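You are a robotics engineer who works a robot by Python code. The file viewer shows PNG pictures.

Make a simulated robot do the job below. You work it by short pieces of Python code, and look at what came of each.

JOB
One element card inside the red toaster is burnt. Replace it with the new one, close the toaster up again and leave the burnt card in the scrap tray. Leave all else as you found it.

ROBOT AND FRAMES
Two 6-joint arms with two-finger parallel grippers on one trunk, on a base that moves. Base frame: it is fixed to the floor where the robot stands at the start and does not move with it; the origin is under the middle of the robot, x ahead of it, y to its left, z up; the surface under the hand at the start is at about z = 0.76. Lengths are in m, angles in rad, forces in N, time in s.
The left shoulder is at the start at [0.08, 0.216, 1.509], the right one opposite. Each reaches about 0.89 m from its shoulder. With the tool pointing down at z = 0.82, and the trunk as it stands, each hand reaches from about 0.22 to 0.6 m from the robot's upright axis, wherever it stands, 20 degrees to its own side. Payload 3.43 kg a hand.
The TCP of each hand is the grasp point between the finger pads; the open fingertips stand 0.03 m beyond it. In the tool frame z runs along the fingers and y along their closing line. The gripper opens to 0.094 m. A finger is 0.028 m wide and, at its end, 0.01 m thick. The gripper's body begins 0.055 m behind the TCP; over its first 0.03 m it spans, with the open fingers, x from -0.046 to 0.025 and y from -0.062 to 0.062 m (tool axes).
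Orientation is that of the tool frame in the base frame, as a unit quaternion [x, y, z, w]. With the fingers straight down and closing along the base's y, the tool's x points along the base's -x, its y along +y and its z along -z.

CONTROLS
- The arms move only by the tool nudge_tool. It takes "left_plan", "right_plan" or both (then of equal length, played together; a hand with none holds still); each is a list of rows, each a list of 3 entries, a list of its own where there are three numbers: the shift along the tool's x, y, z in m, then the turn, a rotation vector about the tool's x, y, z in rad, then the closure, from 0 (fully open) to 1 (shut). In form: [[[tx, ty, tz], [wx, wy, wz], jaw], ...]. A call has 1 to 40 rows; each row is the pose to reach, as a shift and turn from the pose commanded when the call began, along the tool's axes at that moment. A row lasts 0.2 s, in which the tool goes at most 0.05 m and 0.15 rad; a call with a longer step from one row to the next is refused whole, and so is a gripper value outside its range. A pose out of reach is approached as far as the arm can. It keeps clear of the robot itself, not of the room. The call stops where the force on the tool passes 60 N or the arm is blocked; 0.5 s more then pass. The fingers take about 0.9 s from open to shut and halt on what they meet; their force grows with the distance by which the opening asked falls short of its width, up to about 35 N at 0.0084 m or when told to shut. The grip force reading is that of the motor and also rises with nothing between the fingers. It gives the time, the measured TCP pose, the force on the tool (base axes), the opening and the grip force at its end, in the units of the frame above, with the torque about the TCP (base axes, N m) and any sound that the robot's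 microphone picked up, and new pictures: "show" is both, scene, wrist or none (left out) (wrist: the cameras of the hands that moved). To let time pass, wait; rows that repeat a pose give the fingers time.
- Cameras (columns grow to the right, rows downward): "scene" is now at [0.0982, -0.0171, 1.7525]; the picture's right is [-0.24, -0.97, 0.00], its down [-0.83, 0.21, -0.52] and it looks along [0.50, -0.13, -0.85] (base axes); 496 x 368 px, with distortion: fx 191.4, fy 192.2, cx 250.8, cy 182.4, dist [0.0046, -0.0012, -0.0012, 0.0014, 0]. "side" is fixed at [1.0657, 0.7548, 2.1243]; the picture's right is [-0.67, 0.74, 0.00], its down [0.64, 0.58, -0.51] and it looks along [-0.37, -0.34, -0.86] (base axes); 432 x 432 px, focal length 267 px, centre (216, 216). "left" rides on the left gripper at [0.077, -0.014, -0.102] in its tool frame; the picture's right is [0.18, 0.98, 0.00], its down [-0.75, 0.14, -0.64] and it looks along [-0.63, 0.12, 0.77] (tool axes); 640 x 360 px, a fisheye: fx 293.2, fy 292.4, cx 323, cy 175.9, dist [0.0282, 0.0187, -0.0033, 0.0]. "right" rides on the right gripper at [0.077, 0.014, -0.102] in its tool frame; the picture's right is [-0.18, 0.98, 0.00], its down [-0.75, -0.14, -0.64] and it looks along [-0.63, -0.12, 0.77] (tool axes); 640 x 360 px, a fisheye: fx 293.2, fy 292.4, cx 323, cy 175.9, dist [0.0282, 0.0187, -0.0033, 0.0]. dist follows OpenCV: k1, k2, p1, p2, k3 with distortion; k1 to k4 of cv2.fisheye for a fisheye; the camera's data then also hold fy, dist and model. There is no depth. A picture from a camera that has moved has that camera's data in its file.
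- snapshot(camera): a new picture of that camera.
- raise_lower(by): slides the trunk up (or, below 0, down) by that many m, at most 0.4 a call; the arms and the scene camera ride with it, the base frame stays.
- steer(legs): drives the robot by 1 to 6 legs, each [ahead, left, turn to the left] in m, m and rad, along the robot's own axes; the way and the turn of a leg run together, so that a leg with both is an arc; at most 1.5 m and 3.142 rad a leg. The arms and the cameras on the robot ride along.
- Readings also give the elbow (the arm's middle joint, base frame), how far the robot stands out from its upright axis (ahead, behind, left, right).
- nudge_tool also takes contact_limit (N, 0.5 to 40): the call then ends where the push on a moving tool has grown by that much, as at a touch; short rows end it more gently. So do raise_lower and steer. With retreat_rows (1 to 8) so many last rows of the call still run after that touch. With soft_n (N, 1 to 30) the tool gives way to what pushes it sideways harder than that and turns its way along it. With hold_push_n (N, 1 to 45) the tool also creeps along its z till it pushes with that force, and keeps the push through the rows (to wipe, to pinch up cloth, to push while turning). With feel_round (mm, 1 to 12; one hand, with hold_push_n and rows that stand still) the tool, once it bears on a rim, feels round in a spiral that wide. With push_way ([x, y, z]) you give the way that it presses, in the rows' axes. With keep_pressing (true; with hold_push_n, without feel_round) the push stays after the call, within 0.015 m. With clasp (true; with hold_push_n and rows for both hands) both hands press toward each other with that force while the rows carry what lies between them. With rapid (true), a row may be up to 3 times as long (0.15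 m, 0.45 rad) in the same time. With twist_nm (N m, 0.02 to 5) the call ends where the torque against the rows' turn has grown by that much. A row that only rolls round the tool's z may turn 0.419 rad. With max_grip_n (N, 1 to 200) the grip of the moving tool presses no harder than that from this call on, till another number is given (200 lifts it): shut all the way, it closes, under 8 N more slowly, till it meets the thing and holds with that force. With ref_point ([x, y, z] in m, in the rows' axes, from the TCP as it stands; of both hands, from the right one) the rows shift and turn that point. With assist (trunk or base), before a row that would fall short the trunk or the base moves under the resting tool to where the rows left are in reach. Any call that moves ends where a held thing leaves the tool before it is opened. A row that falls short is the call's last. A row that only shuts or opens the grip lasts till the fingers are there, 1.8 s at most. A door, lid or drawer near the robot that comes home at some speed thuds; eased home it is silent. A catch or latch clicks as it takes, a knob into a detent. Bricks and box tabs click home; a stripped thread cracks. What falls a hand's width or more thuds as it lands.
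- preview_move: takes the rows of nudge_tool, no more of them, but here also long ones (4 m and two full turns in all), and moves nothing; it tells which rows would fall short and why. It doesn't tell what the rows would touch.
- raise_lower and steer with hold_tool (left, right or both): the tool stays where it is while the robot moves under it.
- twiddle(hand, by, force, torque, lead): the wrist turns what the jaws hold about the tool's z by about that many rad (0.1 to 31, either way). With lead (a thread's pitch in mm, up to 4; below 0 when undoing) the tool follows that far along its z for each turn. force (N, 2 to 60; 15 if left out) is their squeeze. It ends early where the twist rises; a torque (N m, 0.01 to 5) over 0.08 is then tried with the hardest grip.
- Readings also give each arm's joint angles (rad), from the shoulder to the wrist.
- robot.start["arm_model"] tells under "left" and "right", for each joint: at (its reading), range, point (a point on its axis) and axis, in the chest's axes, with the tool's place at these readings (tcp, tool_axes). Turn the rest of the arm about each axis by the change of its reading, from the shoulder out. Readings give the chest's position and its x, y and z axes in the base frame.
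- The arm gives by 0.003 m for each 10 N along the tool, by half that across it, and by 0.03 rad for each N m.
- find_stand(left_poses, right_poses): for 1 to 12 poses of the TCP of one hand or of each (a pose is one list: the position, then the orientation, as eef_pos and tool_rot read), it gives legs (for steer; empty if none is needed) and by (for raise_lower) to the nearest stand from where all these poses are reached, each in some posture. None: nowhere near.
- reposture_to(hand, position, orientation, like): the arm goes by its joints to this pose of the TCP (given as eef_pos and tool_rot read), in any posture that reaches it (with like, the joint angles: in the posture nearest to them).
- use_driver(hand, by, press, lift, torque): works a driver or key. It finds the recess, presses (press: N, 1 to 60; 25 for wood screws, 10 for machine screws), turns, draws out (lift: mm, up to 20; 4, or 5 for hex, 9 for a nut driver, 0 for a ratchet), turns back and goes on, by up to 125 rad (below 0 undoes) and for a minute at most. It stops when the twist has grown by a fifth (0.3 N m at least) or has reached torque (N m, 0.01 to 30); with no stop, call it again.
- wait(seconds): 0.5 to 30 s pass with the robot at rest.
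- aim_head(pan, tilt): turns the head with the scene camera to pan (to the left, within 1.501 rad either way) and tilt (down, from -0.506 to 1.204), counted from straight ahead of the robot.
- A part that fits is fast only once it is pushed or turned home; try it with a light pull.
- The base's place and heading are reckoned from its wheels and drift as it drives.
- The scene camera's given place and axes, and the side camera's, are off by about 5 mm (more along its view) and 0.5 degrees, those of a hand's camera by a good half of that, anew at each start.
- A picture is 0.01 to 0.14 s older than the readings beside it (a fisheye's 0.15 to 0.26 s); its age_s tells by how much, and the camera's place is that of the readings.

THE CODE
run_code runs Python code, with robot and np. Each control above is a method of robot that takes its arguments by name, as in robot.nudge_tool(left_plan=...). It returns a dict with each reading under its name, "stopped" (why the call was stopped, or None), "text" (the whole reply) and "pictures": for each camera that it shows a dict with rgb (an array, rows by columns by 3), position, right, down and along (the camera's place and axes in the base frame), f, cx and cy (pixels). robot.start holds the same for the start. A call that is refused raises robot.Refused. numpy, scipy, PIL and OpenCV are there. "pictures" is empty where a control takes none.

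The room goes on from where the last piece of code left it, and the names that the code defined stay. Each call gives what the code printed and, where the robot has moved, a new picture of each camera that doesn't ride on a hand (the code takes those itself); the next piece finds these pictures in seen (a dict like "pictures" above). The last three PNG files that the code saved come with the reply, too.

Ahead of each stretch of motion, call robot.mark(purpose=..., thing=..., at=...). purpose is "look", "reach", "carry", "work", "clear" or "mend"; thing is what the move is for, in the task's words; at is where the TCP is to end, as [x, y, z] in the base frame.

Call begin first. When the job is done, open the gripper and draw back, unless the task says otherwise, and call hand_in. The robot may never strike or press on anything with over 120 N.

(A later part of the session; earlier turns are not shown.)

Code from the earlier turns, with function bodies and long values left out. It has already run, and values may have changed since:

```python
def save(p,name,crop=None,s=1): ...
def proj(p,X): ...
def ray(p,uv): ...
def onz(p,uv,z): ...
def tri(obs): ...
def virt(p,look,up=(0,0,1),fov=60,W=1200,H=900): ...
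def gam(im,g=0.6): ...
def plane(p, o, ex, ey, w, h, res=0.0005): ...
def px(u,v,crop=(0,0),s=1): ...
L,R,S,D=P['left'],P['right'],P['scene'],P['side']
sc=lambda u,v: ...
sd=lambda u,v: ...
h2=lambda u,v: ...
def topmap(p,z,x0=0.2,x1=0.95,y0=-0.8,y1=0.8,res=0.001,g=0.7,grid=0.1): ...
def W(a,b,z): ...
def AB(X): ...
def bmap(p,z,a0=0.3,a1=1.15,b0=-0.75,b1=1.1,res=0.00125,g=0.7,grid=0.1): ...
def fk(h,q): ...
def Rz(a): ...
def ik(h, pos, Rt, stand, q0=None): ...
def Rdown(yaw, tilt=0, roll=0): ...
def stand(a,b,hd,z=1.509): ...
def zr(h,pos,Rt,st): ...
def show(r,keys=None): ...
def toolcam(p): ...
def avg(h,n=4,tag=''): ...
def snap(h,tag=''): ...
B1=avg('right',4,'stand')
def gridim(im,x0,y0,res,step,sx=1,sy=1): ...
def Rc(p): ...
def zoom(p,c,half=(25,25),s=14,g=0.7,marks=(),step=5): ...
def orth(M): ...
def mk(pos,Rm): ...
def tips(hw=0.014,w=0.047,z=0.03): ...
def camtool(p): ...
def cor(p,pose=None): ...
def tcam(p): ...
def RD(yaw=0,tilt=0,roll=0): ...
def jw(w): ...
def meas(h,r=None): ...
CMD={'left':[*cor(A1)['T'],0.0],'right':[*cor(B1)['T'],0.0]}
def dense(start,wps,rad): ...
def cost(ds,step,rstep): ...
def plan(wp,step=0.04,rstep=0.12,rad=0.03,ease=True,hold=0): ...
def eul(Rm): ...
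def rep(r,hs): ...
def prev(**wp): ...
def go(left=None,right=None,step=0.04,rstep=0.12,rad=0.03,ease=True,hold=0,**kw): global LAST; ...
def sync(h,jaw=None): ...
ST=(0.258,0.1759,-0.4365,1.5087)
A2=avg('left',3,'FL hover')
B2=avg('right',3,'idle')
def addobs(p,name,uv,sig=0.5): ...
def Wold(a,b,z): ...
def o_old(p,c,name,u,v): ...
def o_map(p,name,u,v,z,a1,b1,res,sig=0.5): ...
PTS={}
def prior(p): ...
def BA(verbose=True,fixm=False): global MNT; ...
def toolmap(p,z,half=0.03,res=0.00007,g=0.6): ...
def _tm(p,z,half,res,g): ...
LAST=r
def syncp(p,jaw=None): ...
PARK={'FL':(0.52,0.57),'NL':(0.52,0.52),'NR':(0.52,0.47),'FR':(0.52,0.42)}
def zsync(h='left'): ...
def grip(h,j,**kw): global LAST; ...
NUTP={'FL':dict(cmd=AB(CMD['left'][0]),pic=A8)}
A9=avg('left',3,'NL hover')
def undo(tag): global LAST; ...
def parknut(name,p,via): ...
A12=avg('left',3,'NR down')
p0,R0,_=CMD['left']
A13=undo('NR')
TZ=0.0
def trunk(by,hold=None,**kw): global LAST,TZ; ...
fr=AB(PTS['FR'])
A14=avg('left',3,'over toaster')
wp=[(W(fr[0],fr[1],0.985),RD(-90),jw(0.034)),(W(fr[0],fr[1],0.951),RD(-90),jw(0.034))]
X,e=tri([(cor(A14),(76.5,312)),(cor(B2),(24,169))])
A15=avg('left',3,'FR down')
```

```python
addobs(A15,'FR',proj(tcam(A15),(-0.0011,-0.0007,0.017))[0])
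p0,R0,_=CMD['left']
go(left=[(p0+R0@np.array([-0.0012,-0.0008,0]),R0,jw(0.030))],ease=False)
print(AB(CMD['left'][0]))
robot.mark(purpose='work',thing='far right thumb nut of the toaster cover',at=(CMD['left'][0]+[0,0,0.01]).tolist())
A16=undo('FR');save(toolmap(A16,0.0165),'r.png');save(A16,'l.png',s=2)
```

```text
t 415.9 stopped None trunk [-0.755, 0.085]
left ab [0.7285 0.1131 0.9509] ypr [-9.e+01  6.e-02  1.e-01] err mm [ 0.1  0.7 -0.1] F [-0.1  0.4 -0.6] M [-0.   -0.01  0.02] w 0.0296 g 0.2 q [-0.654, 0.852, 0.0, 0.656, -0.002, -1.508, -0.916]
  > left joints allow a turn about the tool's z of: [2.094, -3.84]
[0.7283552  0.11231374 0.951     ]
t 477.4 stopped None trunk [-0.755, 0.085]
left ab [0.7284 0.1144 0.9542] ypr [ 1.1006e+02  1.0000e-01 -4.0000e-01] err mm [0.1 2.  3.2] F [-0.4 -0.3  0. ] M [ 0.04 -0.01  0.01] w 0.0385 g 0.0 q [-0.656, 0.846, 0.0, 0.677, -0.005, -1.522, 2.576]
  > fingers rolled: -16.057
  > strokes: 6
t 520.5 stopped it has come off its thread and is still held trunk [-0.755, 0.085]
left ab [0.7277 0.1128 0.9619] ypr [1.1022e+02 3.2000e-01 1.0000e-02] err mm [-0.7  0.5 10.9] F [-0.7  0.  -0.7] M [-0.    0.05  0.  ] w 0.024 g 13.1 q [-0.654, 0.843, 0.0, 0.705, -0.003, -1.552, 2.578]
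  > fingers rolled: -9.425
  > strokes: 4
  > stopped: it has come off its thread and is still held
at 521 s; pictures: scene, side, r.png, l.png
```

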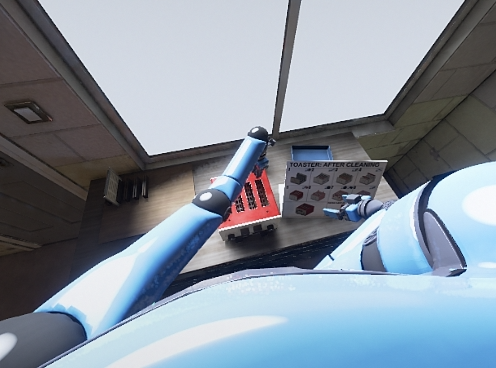

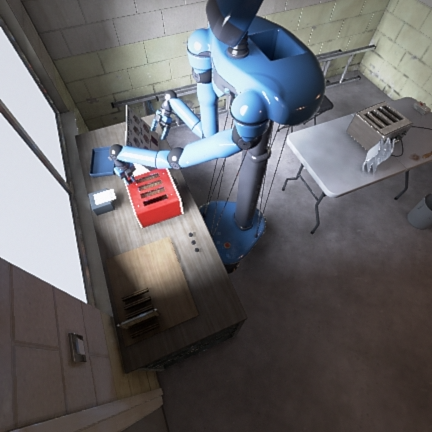

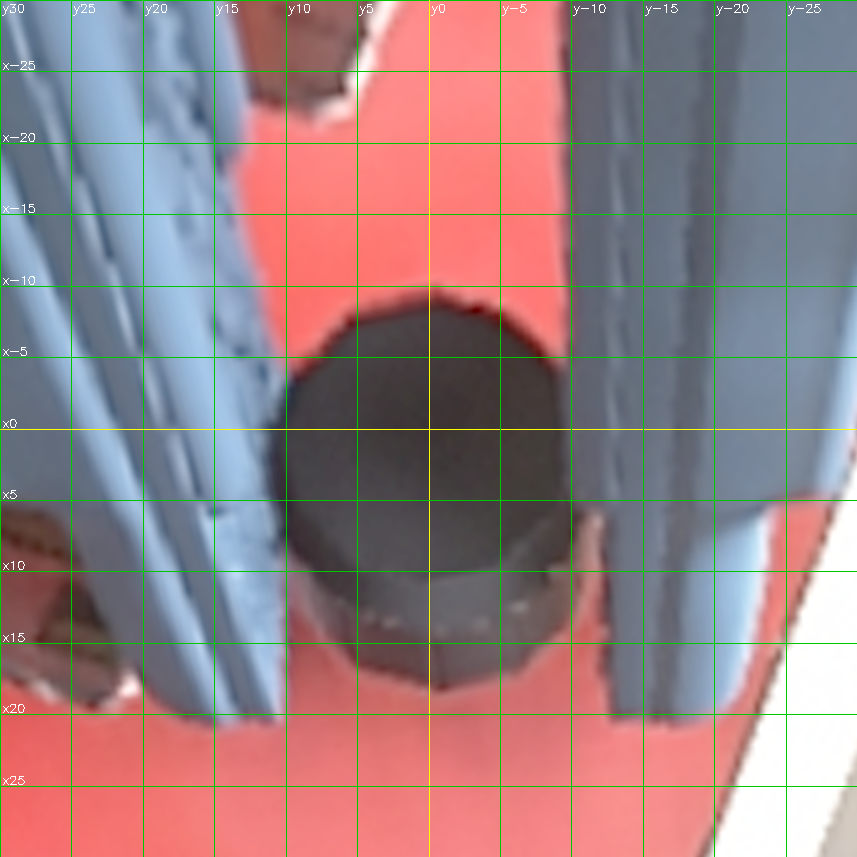

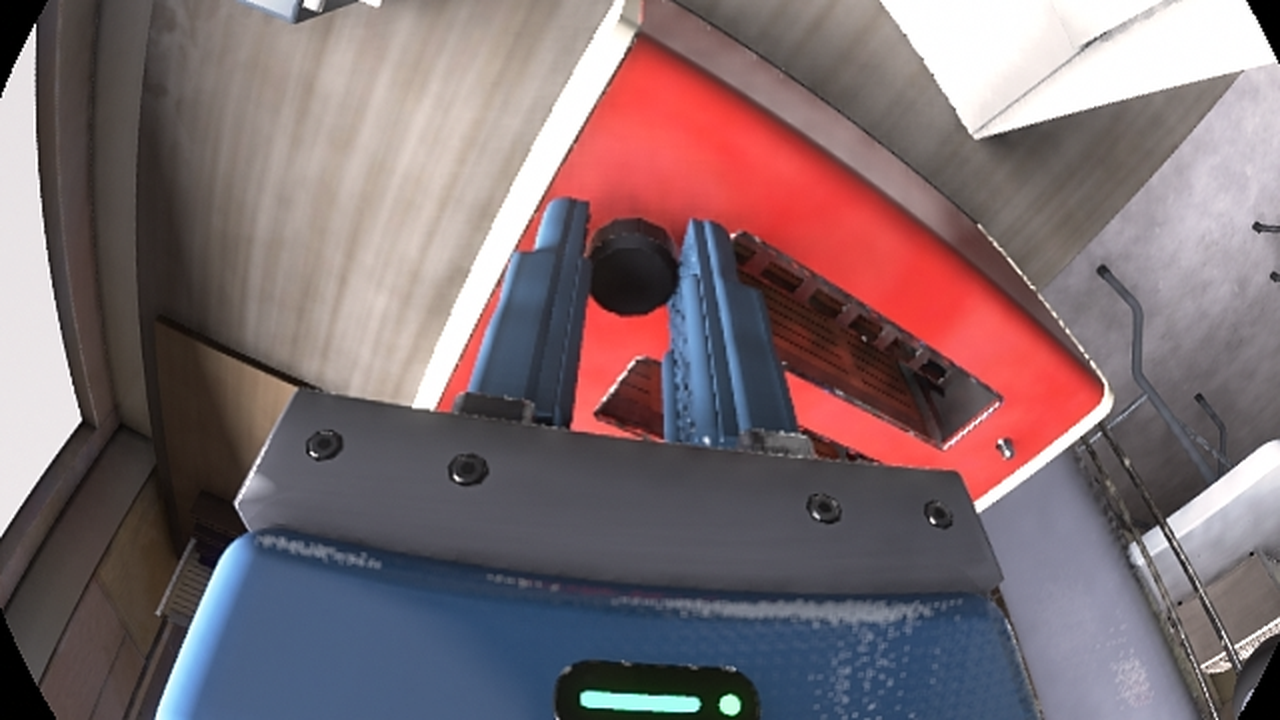

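```python
Dn=snap('side');print(np.abs(Dn['rgb'][100:175,120:135].astype(float)-D['rgb'][100:175,120:135]).mean())
syncp(A16,1.0);print(AB(CMD['left'][0]),eul(CMD['left'][1]))
robot.mark(purpose='carry',thing='thumb nut to the bench',at=W(*PARK['FR'],0.795).tolist())
grip('left',1.0)
trunk(0.085)
Bn=avg('right',2,'idle')
save(np.vstack([zoom(B2,(389,176),(40,15),12),zoom(Bn,(389,176),(40,15),12),zoom(B2,(40,169),(40,15),12),zoom(Bn,(40,169),(40,15),12)]),'r.png')
name='FR'
go(left=[(W(0.70,0.22,1.04),RD(70),1.0),(W(0.58,0.41,1.0),RD(5),1.0),(W(*PARK[name],0.88),RD(0),1.0),(W(*PARK[name],0.80),RD(0),1.0)],step=0.045,rstep=0.135,rad=0.05)
q2=snap('left','carried')
r=go(left=[(W(*PARK[name],0.786),RD(0),1.0)],step=0.002,ease=False,contact_limit=3)
print(zsync())
if r['stopped']:
    robot.mark(purpose='clear',thing='thumb nut on the bench',at=W(*PARK[name],0.86).tolist())
    grip('left',jw(0.038));q=avg('left',2,'park '+name);NUTP[name]=dict(cmd=AB(CMD['left'][0]),pic=q)
    save(np.hstack([toolmap(q2,0.0165),toolmap(q,0.0165)]),'s.png');save(q,'l.png',s=2)
```

```text
38.01303703703704
[0.72839309 0.11296277 0.96138313] [ 1.1021e+02  2.7000e-01 -4.0000e-02]
t 521.3 stopped None trunk [-0.755, 0.085]
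left ab [0.7272 0.1128 0.9623] ypr [1.1022e+02 3.2000e-01 1.0000e-02] err mm [-1.2 -0.2  0.9] F [-0.7  0.1 -0.9] M [0. 0. 0.] w 0.024 g 33.9 q [-0.656, 0.841, 0.0, 0.71, -0.003, -1.555, 2.578]
  > left joints allow a turn about the tool's z of: [5.585, -0.349]
t 522.9 stopped None trunk [-0.84, 0.0]
left ab [0.7284 0.1129 1.0458] ypr [110.22   0.33  -0.15] err mm [ 0.  -0.  -0.6] F [ 0.1 -0.5  0.2] M [0.04 0.02 0.  ] w 0.024 g 33.1 q [-0.654, 0.843, 0.0, 0.705, -0.003, -1.552, 2.578]
right ab [ 0.4711 -0.1488  1.0794] ypr [1.994e+01 3.495e+01 3.000e-02] err mm [ 1.1  1.2 -0.6] F [-0.1 -0.4  0.1] M [ 0.   -0.01  0.  ] w 0.0939 g 0.0 q [1.117, -0.19, 0.0, 2.201, 0.639, -1.869, -1.229]
t 527.4 stopped None trunk [-0.84, 0.0]
left ab [0.519  0.4204 0.7982] ypr [ 0.18 -0.05  0.22] err mm [-1.   0.4 -1.8] F [-0.4  0.7  0.2] M [-0.    0.01  0.  ] w 0.024 g 33.2 q [-0.232, -0.11, 0.0, 1.346, -0.002, -1.239, 0.234]
  > left joints allow a turn about the tool's z of: [3.142, -2.793]
t 529.1 stopped stopped in row 6 (left hand): the force on the tool changed by as much as was asked; the commanded pose now lies on the row's line, as far along as the tool got trunk [-0.84, 0.0]
left ab [0.5185 0.4199 0.7916] ypr [ 0.18 -0.05  0.22] err mm [-1.5 -0.1  5.6] F [0.3 0.5 0.4] M [-0.    0.01 -0.05] w 0.024 g 33.2 q [-0.232, -0.099, 0.0, 1.307, -0.002, -1.211, 0.234]
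  > left joints allow a turn about the tool's z of: [3.142, -2.793]
  > stopped in row 6 (left hand): the force on the tool changed by as much as was asked; the commanded pose now lies on the row's line, as far along as the tool got
0.7912455647097227
t 529.9 stopped None trunk [-0.84, 0.0]
left ab [0.5187 0.4198 0.7913] ypr [ 0.18 -0.05  0.22] err mm [-1.3 -0.2  0.1] F [ 0.3  0.  -0.2] M [0.01 0.03 0.02] w 0.0379 g 0.2 q [-0.232, -0.098, 0.0, 1.304, -0.002, -1.21, 0.234]
  > left joints allow a turn about the tool's z of: [3.142, -2.793]
at 530 s; pictures: scene, side, r.png, s.png, l.png
```

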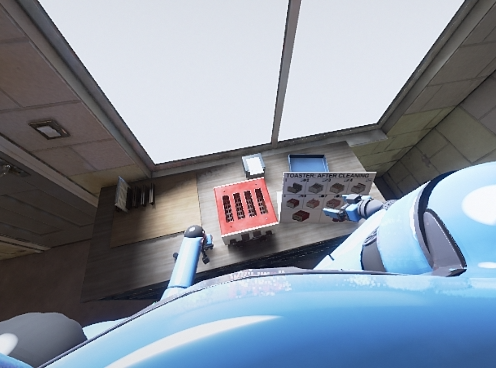

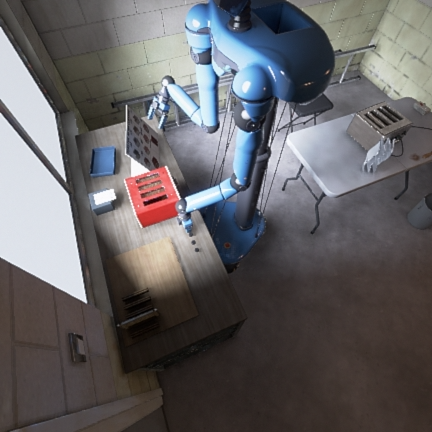

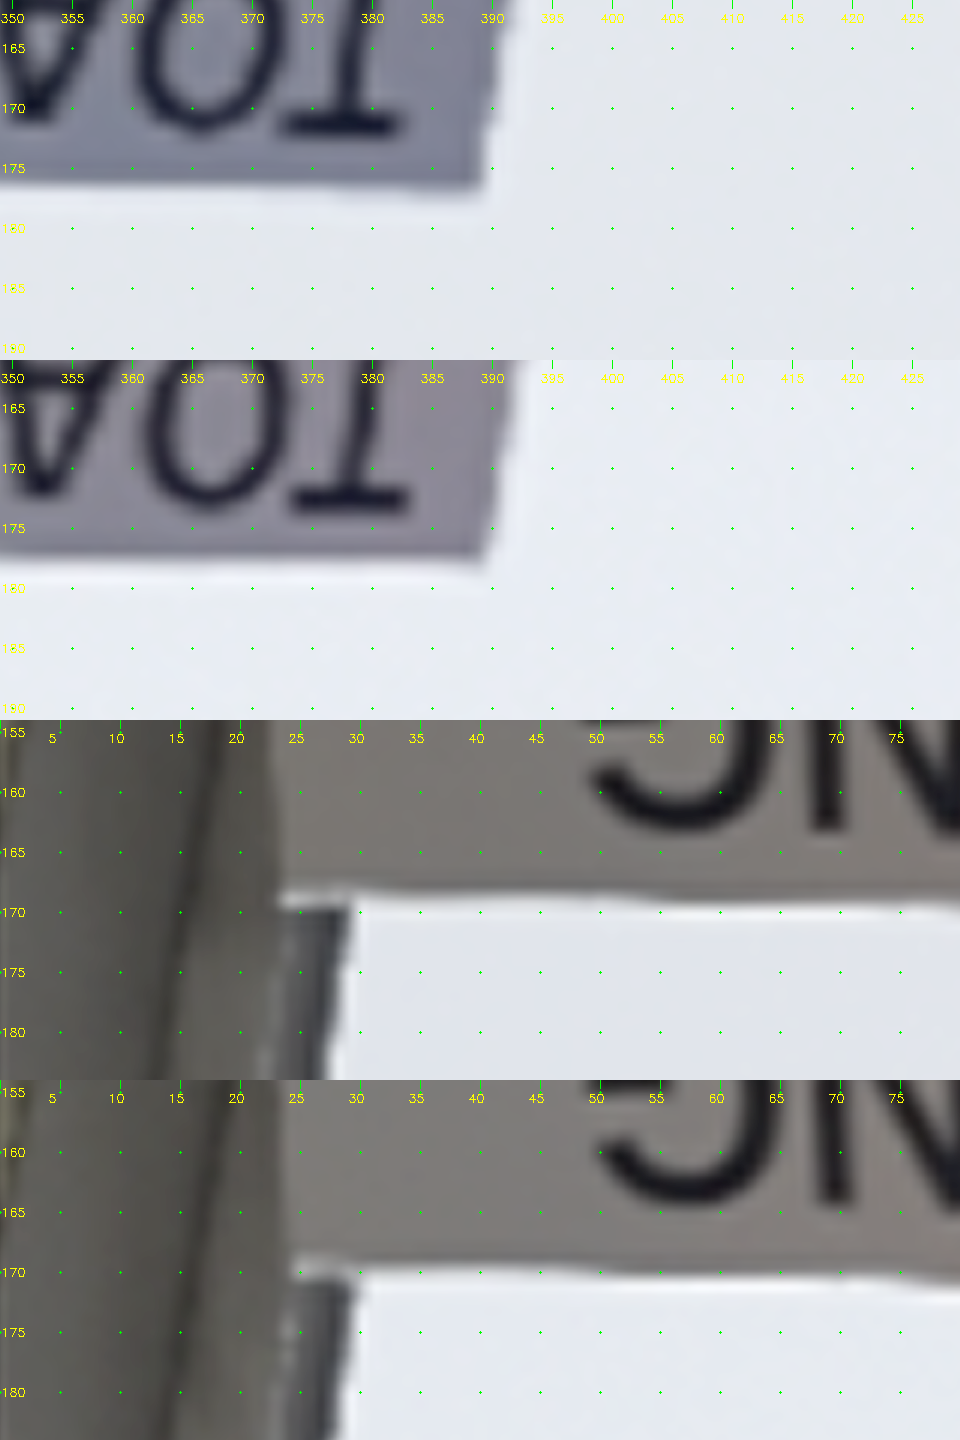

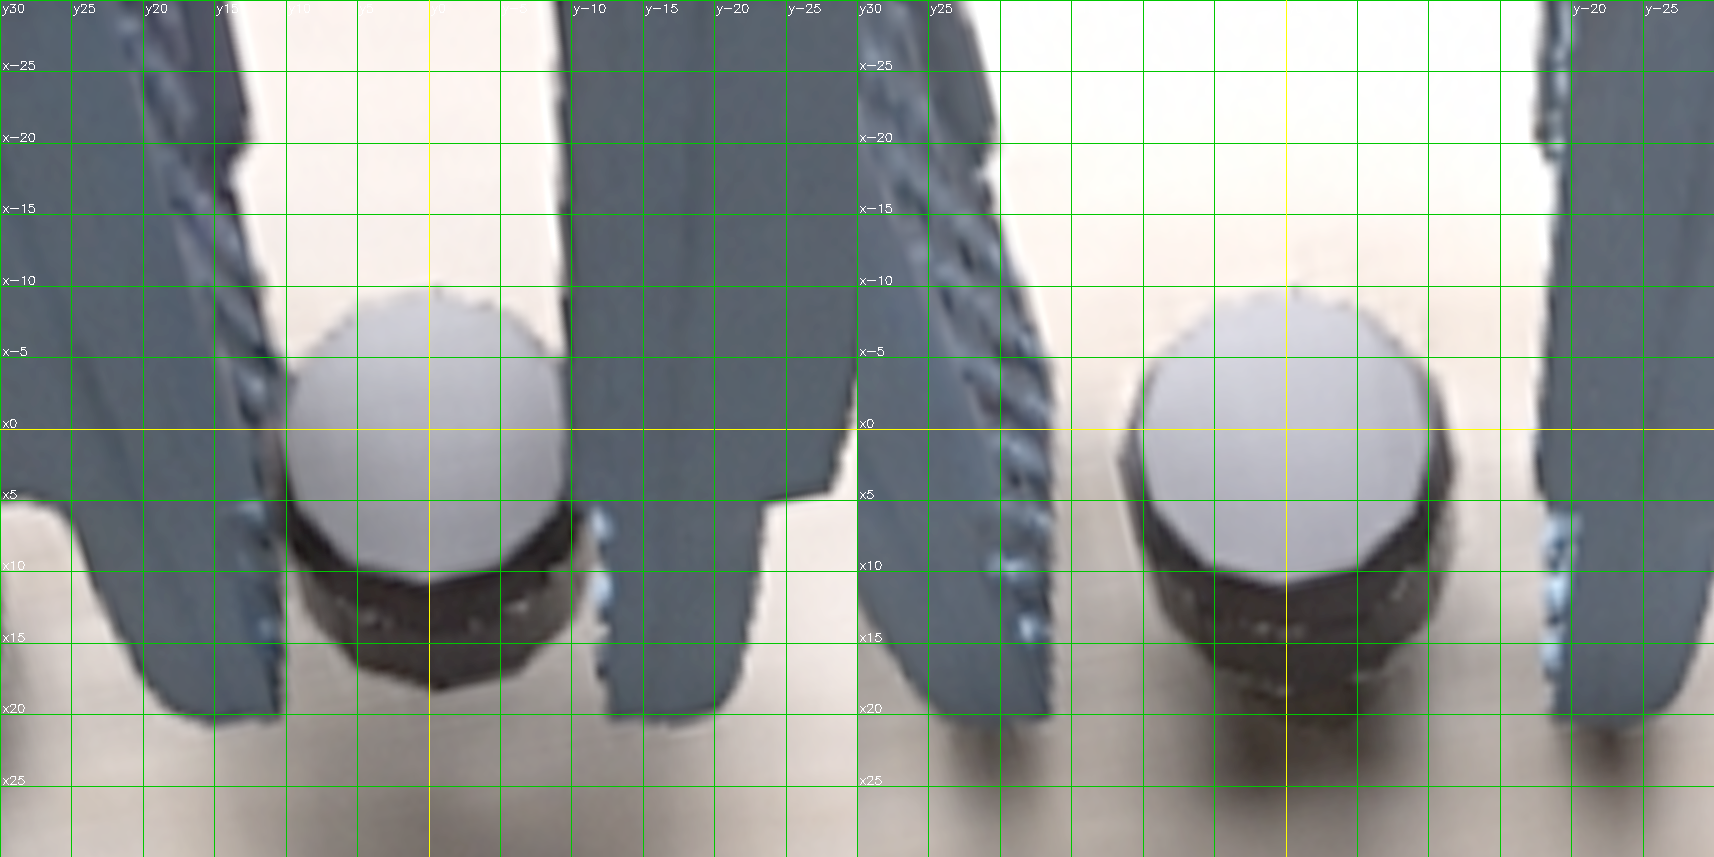

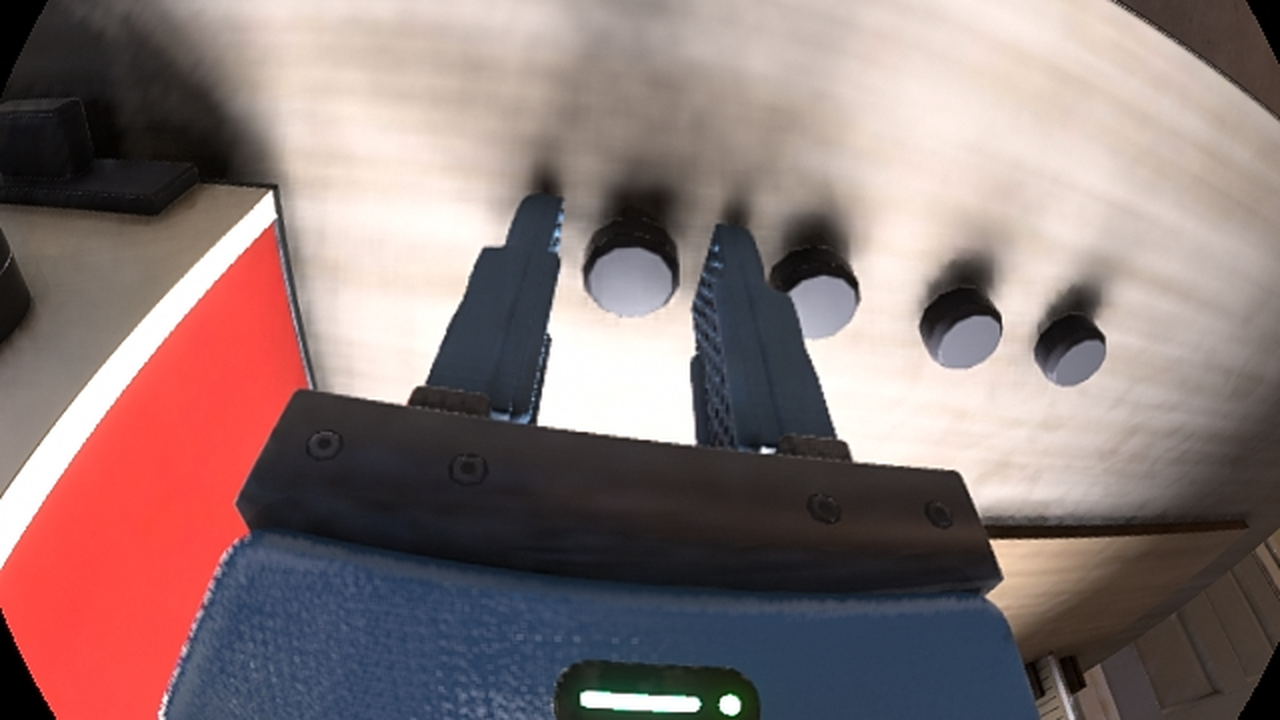

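```python
BA(verbose=['N','F','s'])
for t in(15,20,25):
    print(t,[(np.round(ik('left',W(*p),RD(0,t),ST)[0][[3,4,5]],2).tolist(),round(ik('left',W(*p),RD(0,t),ST)[1],4)) for p in[(0.636,0.194,0.93),(0.636,0.194,1.115),(0.67,0.35,1.115),(0.685,0.48,1.115),(0.685,0.575,1.10),(0.685,0.575,0.93)]])
save(bmap(cor(A9),0.763,0.55,1.05,0.35,0.95,res=0.0005,g=0.7,grid=0.05),'l.png')
save(bmap(cor(A2),0.763,0.55,1.05,0.35,0.95,res=0.0005,g=0.7,grid=0.05),'r.png')
save(gam(NUTP['FR']['pic']['rgb'],0.7),'s.png',crop=(80,70,200,220),s=7)
```

```text
mount [ 0.5  3.9 -0.4 -1.4  2.6 -1.  -0.2 -5.9 -3.3 12.  -2.8  1.7 -3.2 -0.4] rms 0.34
FL [0.7283 0.2753 0.9347] [0.5 0.4 0.7]
FR [0.7281 0.1137 0.9346] [0.5 0.7 0.7]
NL [0.5435 0.2759 0.9347] [0.6 0.6 0.7]
NR [0.5426 0.1144 0.9345] [0.5 0.5 0.6]
s1f [0.7045 0.2755 0.9188] [0.4 0.4 0.6]
s2f [0.7044 0.2212 0.9188] [0.4 0.3 0.6]
s2n [0.5672 0.2219 0.9188] [1.1 0.7 0.6]
s3f [0.7042 0.1674 0.9188] [0.4 0.4 0.6]
s3n [0.5673 0.1682 0.9189] [0.6 0.5 0.6]
s4f [0.7042 0.1135 0.9188] [0.6 0.7 0.6]
s4n [0.5666 0.114  0.9188] [0.7 0.6 0.6]
15 [([1.28, -0.17, -1.36], np.float64(0.0)), ([1.76, -0.18, -1.91], np.float64(0.0)), ([1.94, -0.09, -1.92], np.float64(0.0)), ([1.97, -0.0, -1.92], np.float64(0.0)), ([1.91, 0.06, -1.87], np.float64(0.0)), ([1.47, 0.06, -1.35], np.float64(0.0))]
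20 [([1.32, -0.24, -1.3], np.float64(0.0)), ([1.8, -0.24, -1.84], np.float64(0.0)), ([1.99, -0.12, -1.84], np.float64(0.0)), ([2.02, -0.0, -1.83], np.float64(0.0)), ([1.96, 0.08, -1.78], np.float64(0.0)), ([1.51, 0.08, -1.26], np.float64(0.0))]
25 [([1.35, -0.31, -1.23], np.float64(0.0)), ([1.84, -0.3, -1.77], np.float64(0.0)), ([2.03, -0.16, -1.75], np.float64(0.0)), ([2.06, -0.0, -1.73], np.float64(0.0)), ([2.0, 0.1, -1.69], np.float64(0.0)), ([1.54, 0.11, -1.16], np.float64(0.0))]
at 530 s; pictures: l.png, r.png, s.png
```

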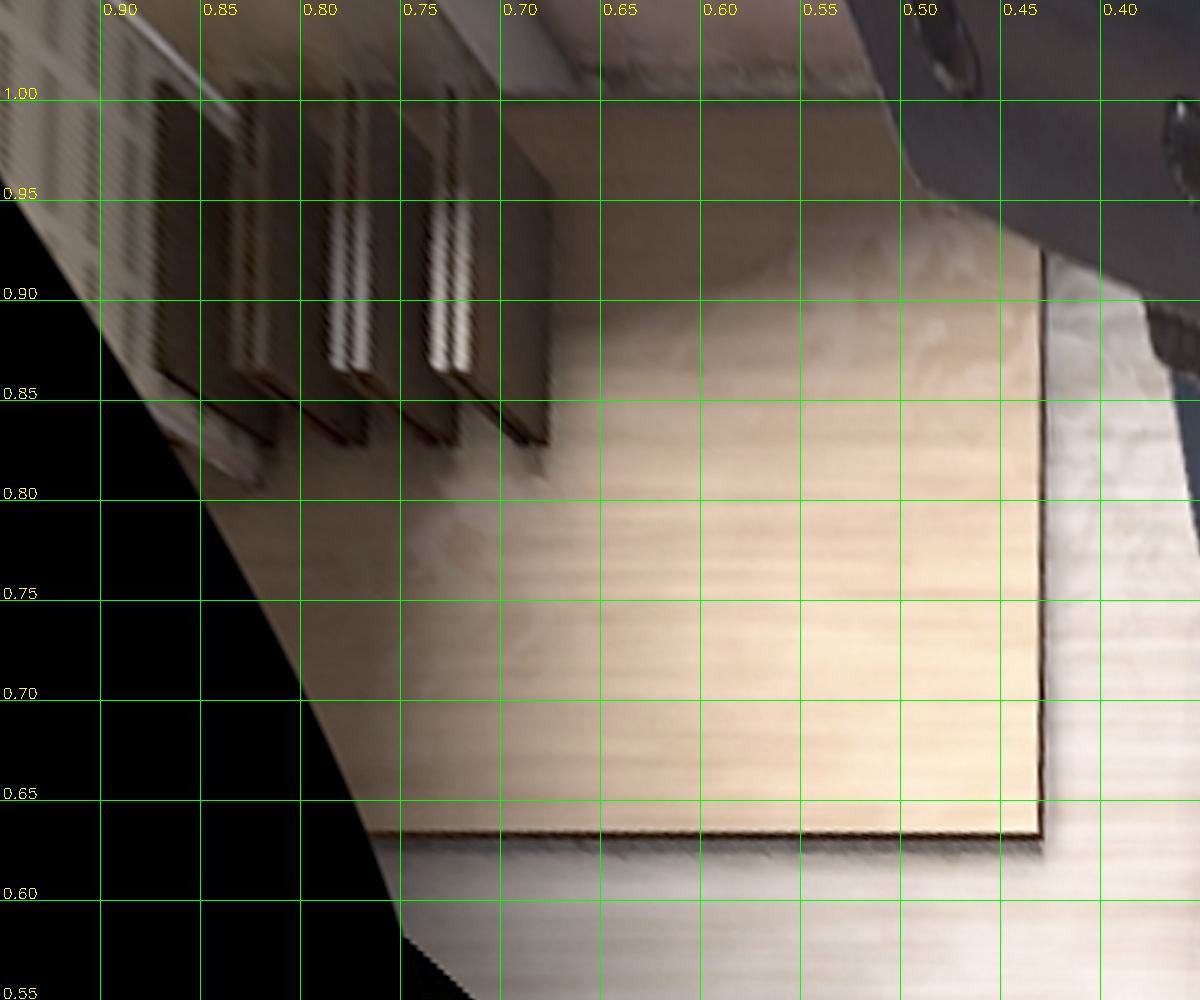

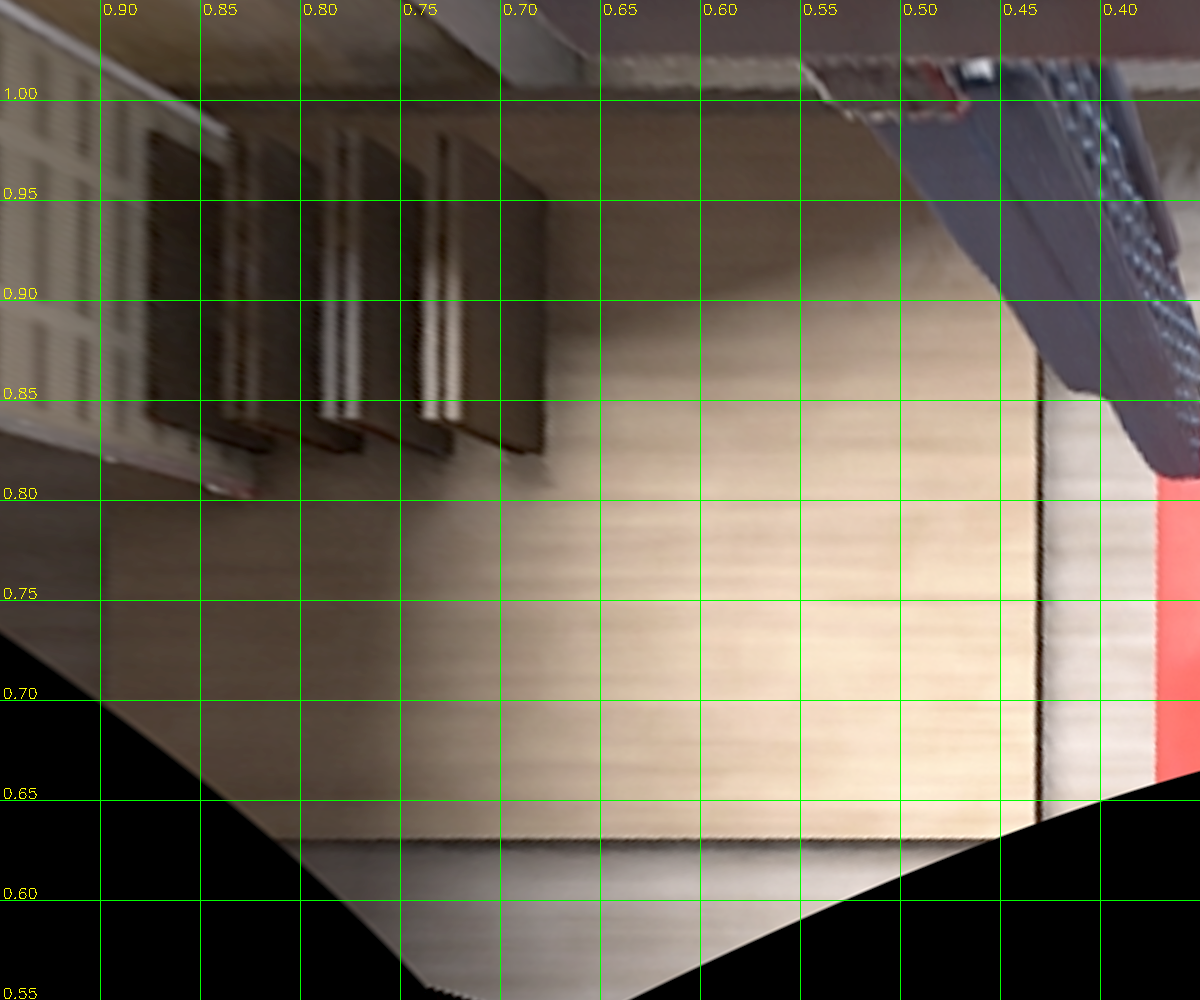

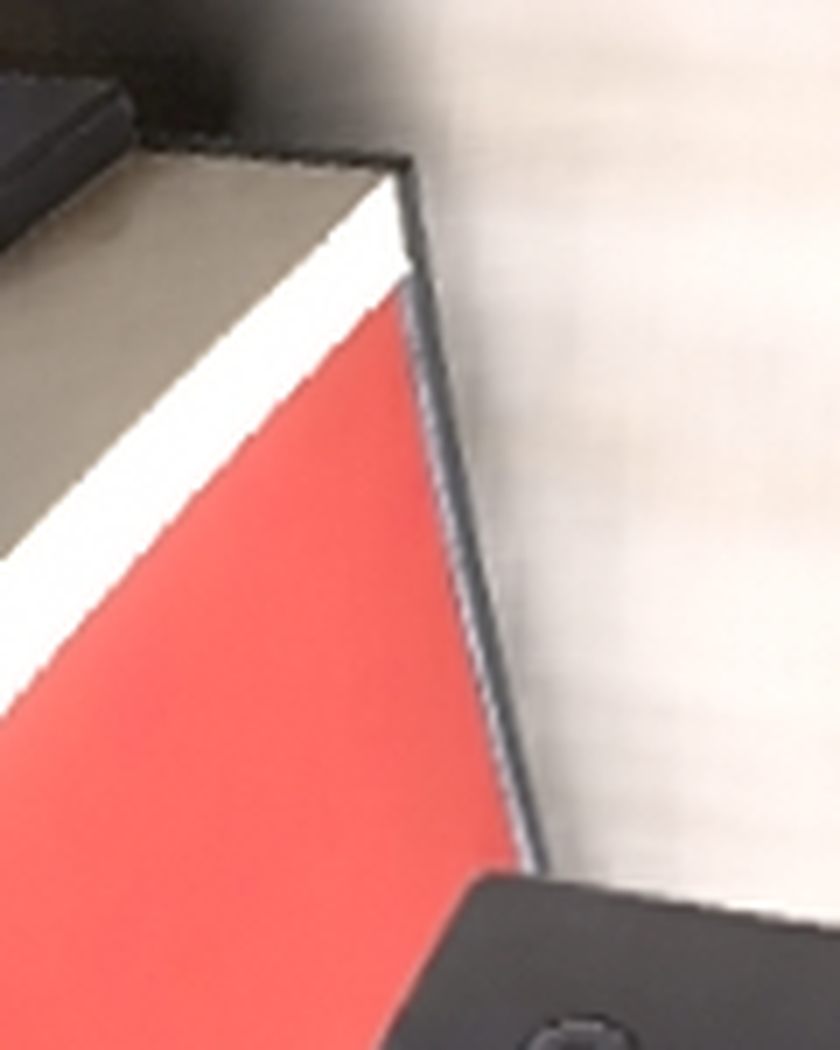

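```python
CMD['left'][0]=0.4*CMD['left'][0]+0.6*prior(NUTP['FR']['pic'])[0]
YT=-0.15
RC=RD(YT,17)
GC=W(0.6356,0.1946,0.917)-0.016*RC[:,2];print(AB(GC))
wp=[(W(*PARK['FR'],0.87),RD(0),jw(0.038)),(W(0.56,0.39,0.995),RD(0,8),jw(0.038)),(GC+[0,0,0.055],RC,jw(0.038)),(GC+[0,0,0.035],RC,jw(0.038))]
prev(left=wp)
robot.mark(purpose='reach',thing='toaster cover',at=GC.tolist())
go(left=wp,step=0.045,rad=0.04,hold=1)
A17=avg('left',3,'cover hover')
save(A17,'l.png',s=2);save(bmap(cor(A17),0.9188,0.56,0.78,0.06,0.34,res=0.0002,g=0.9,grid=0.02),'r.png')
```

```text
[0.63092207 0.19461225 0.93230088]
13 rows every row is in reach
t 532.7 stopped None trunk [-0.84, 0.0]
left ab [0.6312 0.1967 0.9666] ypr [ 0.04 16.98 -0.13] err mm [ 0.3  2.1 -0.7] F [0.2 0.2 0.6] M [-0.02 -0.03  0.01] w 0.0379 g 0.1 q [-0.724, 0.229, 0.0, 1.457, -0.195, -1.463, 0.723]
  > left joints allow a turn about the tool's z of: [3.665, -2.269]
at 533 s; pictures: scene, side, l.png, r.png
```

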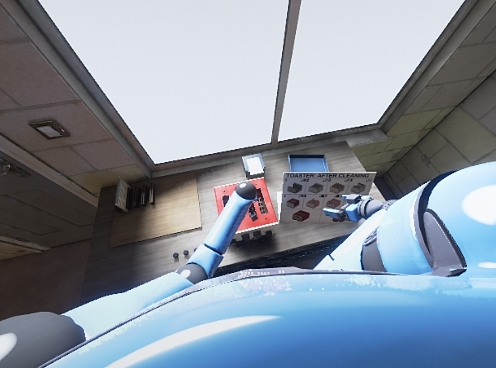

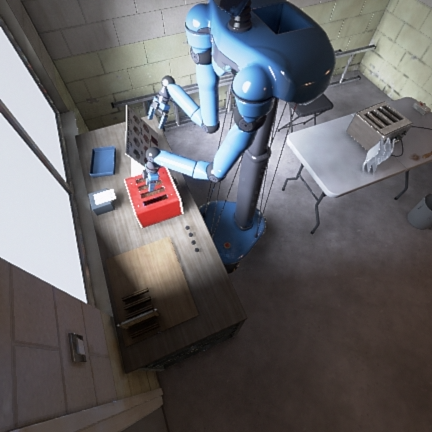

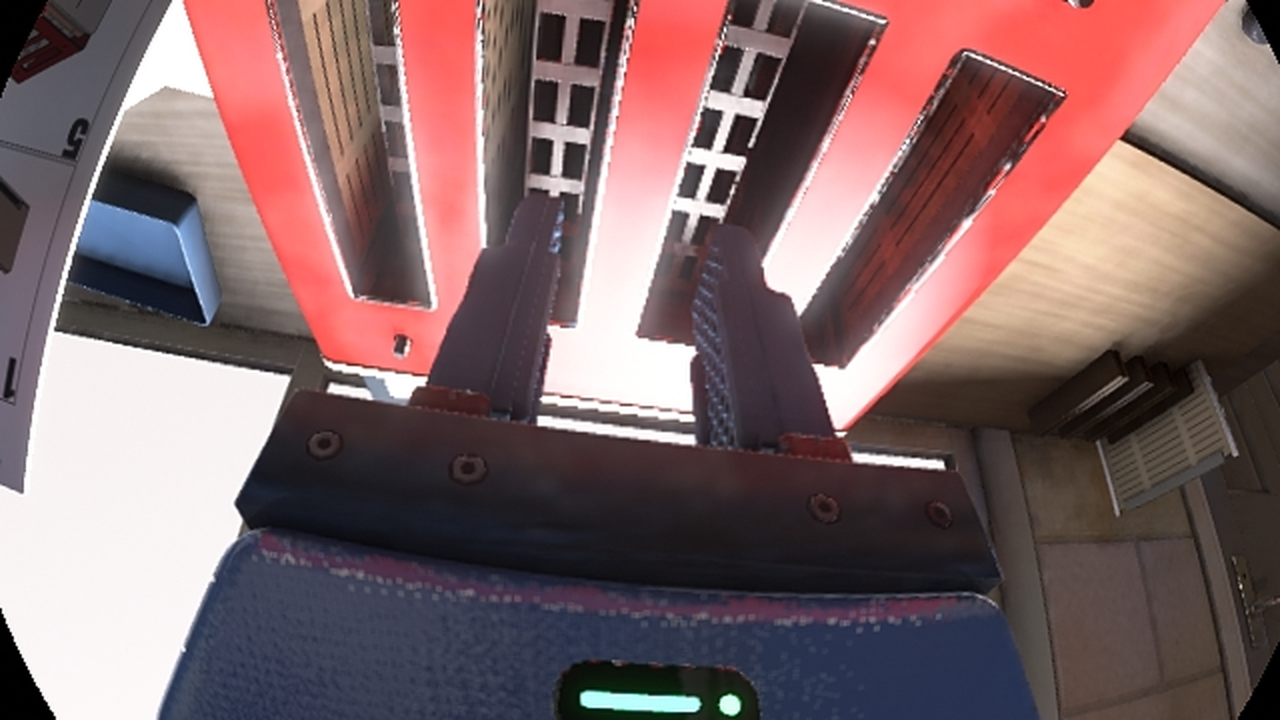

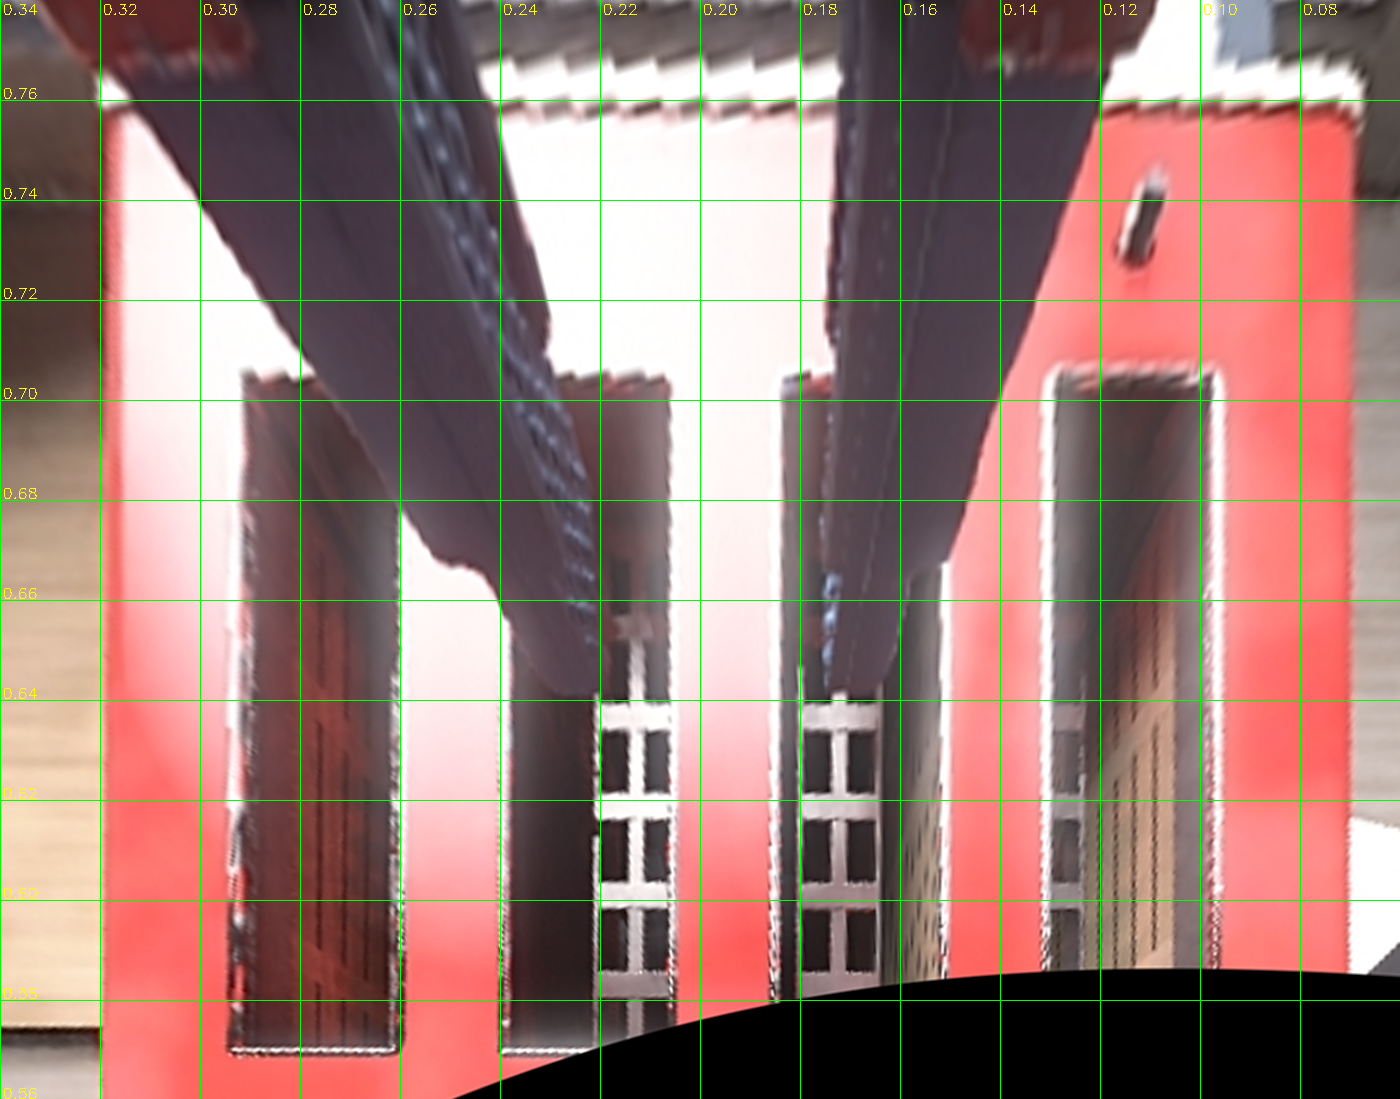

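```python
t,Rt=prior(A17);print(AB(t),eul(Rt))
db=0.1950-AB(t)[1];print(db)
CMD['left'][0]=t.copy()
GC=W(AB(GC)[0],0.1950,GC[2])
go(left=[(GC,RC,jw(0.034))],step=0.018,hold=1)
A18=avg('left',3,'cover open')
robot.mark(purpose='reach',thing='toaster cover',at=GC.tolist())
if np.linalg.norm(LAST['left_ft_force'])<3:
    grip('left',1.0)
A19=avg('left',3,'cover gripped');B19=avg('right',3,'cover gripped')
print(AB(prior(A18)[0]),eul(prior(A18)[1]),AB(prior(A19)[0]),eul(prior(A19)[1]))
save(A19,'l.png',s=2);save(B19,'r.png',crop=(390,0,640,170),s=5)
```

```text
[0.63123375 0.1955495  0.96767364] [ 0.06 17.04 -0.08]
-0.0005494983786216157
t 534.1 stopped None trunk [-0.84, 0.0]
left ab [0.6315 0.1961 0.9321] ypr [ 0.   16.94  0.1 ] err mm [ 0.5  1.1 -0.2] F [-0.3 -0.5 -0.2] M [0. 0. 0.] w 0.0338 g 0.0 q [-0.723, 0.236, 0.0, 1.339, -0.199, -1.356, 0.745]
  > left joints allow a turn about the tool's z of: [3.665, -2.269]
t 534.8 stopped None trunk [-0.84, 0.0]
left ab [0.6316 0.1958 0.9318] ypr [ 2.000e-02  1.696e+01 -1.000e-02] err mm [ 0.7  0.8 -0.5] F [-0.2  0.  -0.2] M [-0.03  0.01 -0.03] w 0.02 g 35.0 q [-0.723, 0.236, 0.0, 1.337, -0.199, -1.354, 0.745]
  > left joints allow a turn about the tool's z of: [3.665, -2.269]
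[0.63126697 0.19568306 0.93209609] [ 0.04 16.94  0.07] [0.63146035 0.19536114 0.93179134] [5.000e-02 1.695e+01 1.000e-02]
at 535 s; pictures: scene, side, l.png, r.png
```

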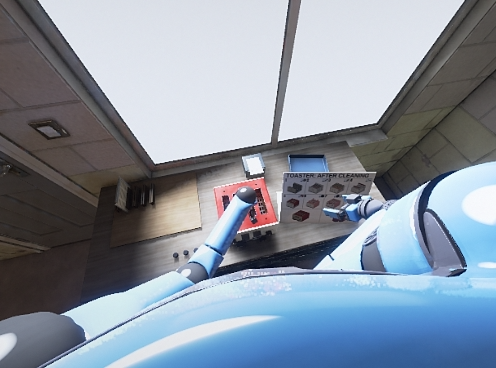

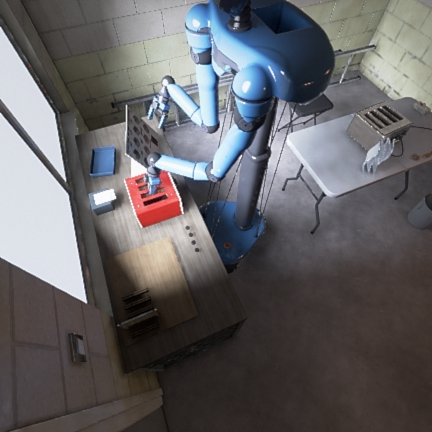

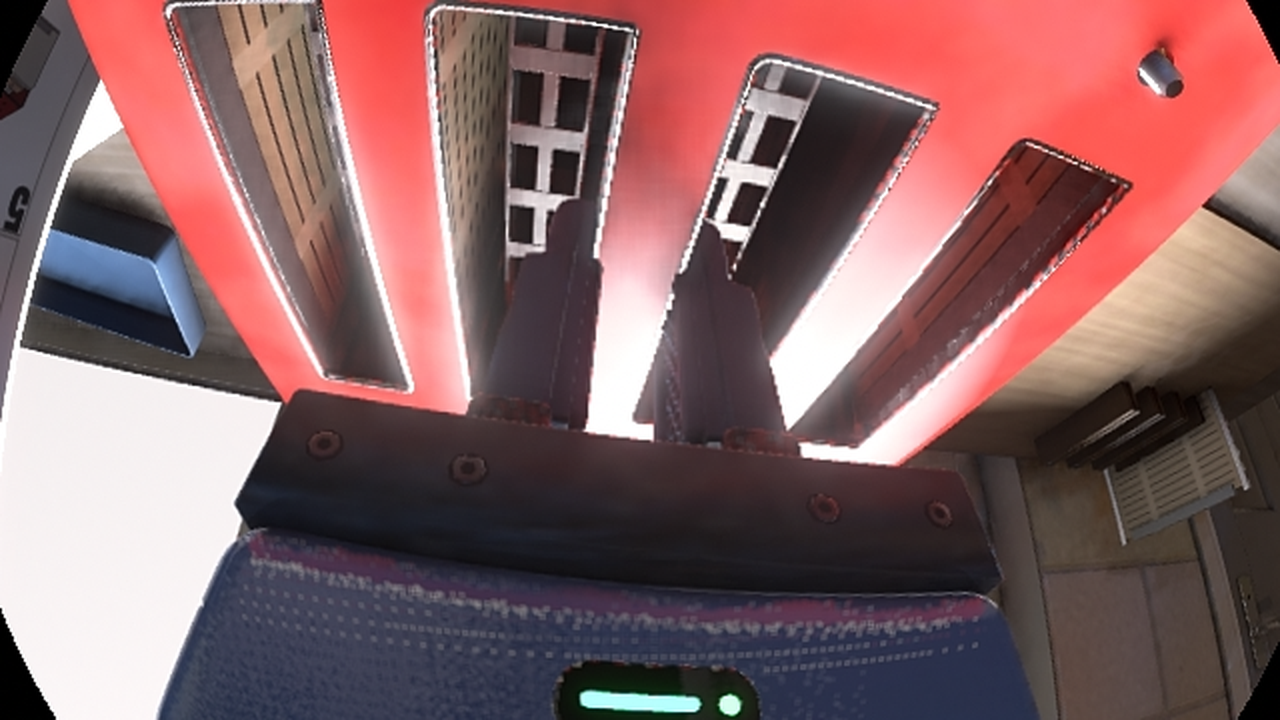

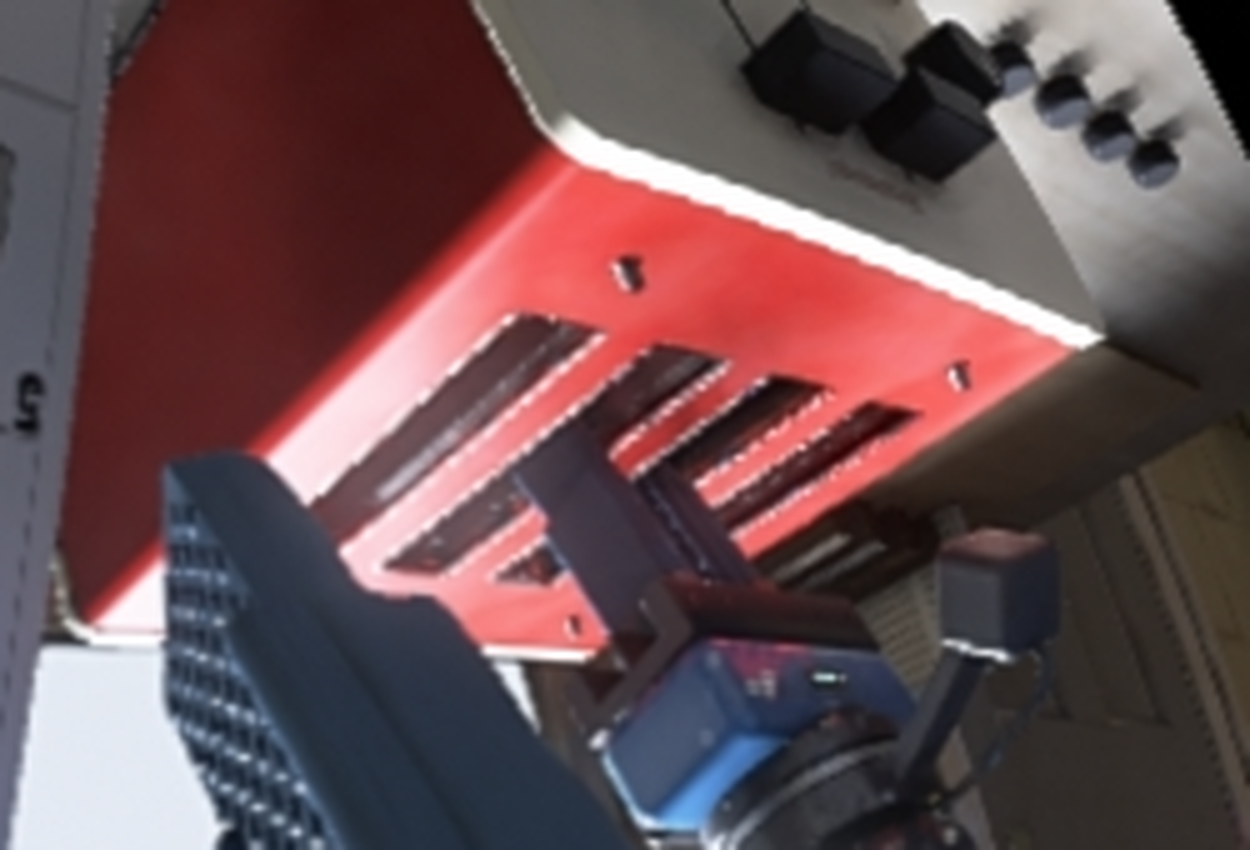

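```python
robot.mark(purpose='carry',thing='toaster cover to the mat',at=W(0.68,0.575,0.93).tolist())
r=go(left=[(GC+[0,0,0.03],RC,1.0)],step=0.005,ease=False,contact_limit=20,hold=2)
A20=avg('left',3,'cover 30');B20=avg('right',3,'cover 30')
save(A20,'l.png',s=2);save(B20,'r.png',crop=(390,0,640,170),s=5)
```

```text
t 537.0 stopped None trunk [-0.84, 0.0]
left ab [0.6315 0.1951 0.963 ] ypr [1.000e-02 1.682e+01 8.000e-02] err mm [0.6 0.1 0.7] F [ 0.1 -1.3 -5.3] M [0.02 0.04 0.  ] w 0.02 g 35.0 q [-0.726, 0.232, 0.0, 1.44, -0.195, -1.452, 0.728]
  > left joints allow a turn about the tool's z of: [3.665, -2.269]
at 537 s; pictures: scene, side, l.png, r.png
```

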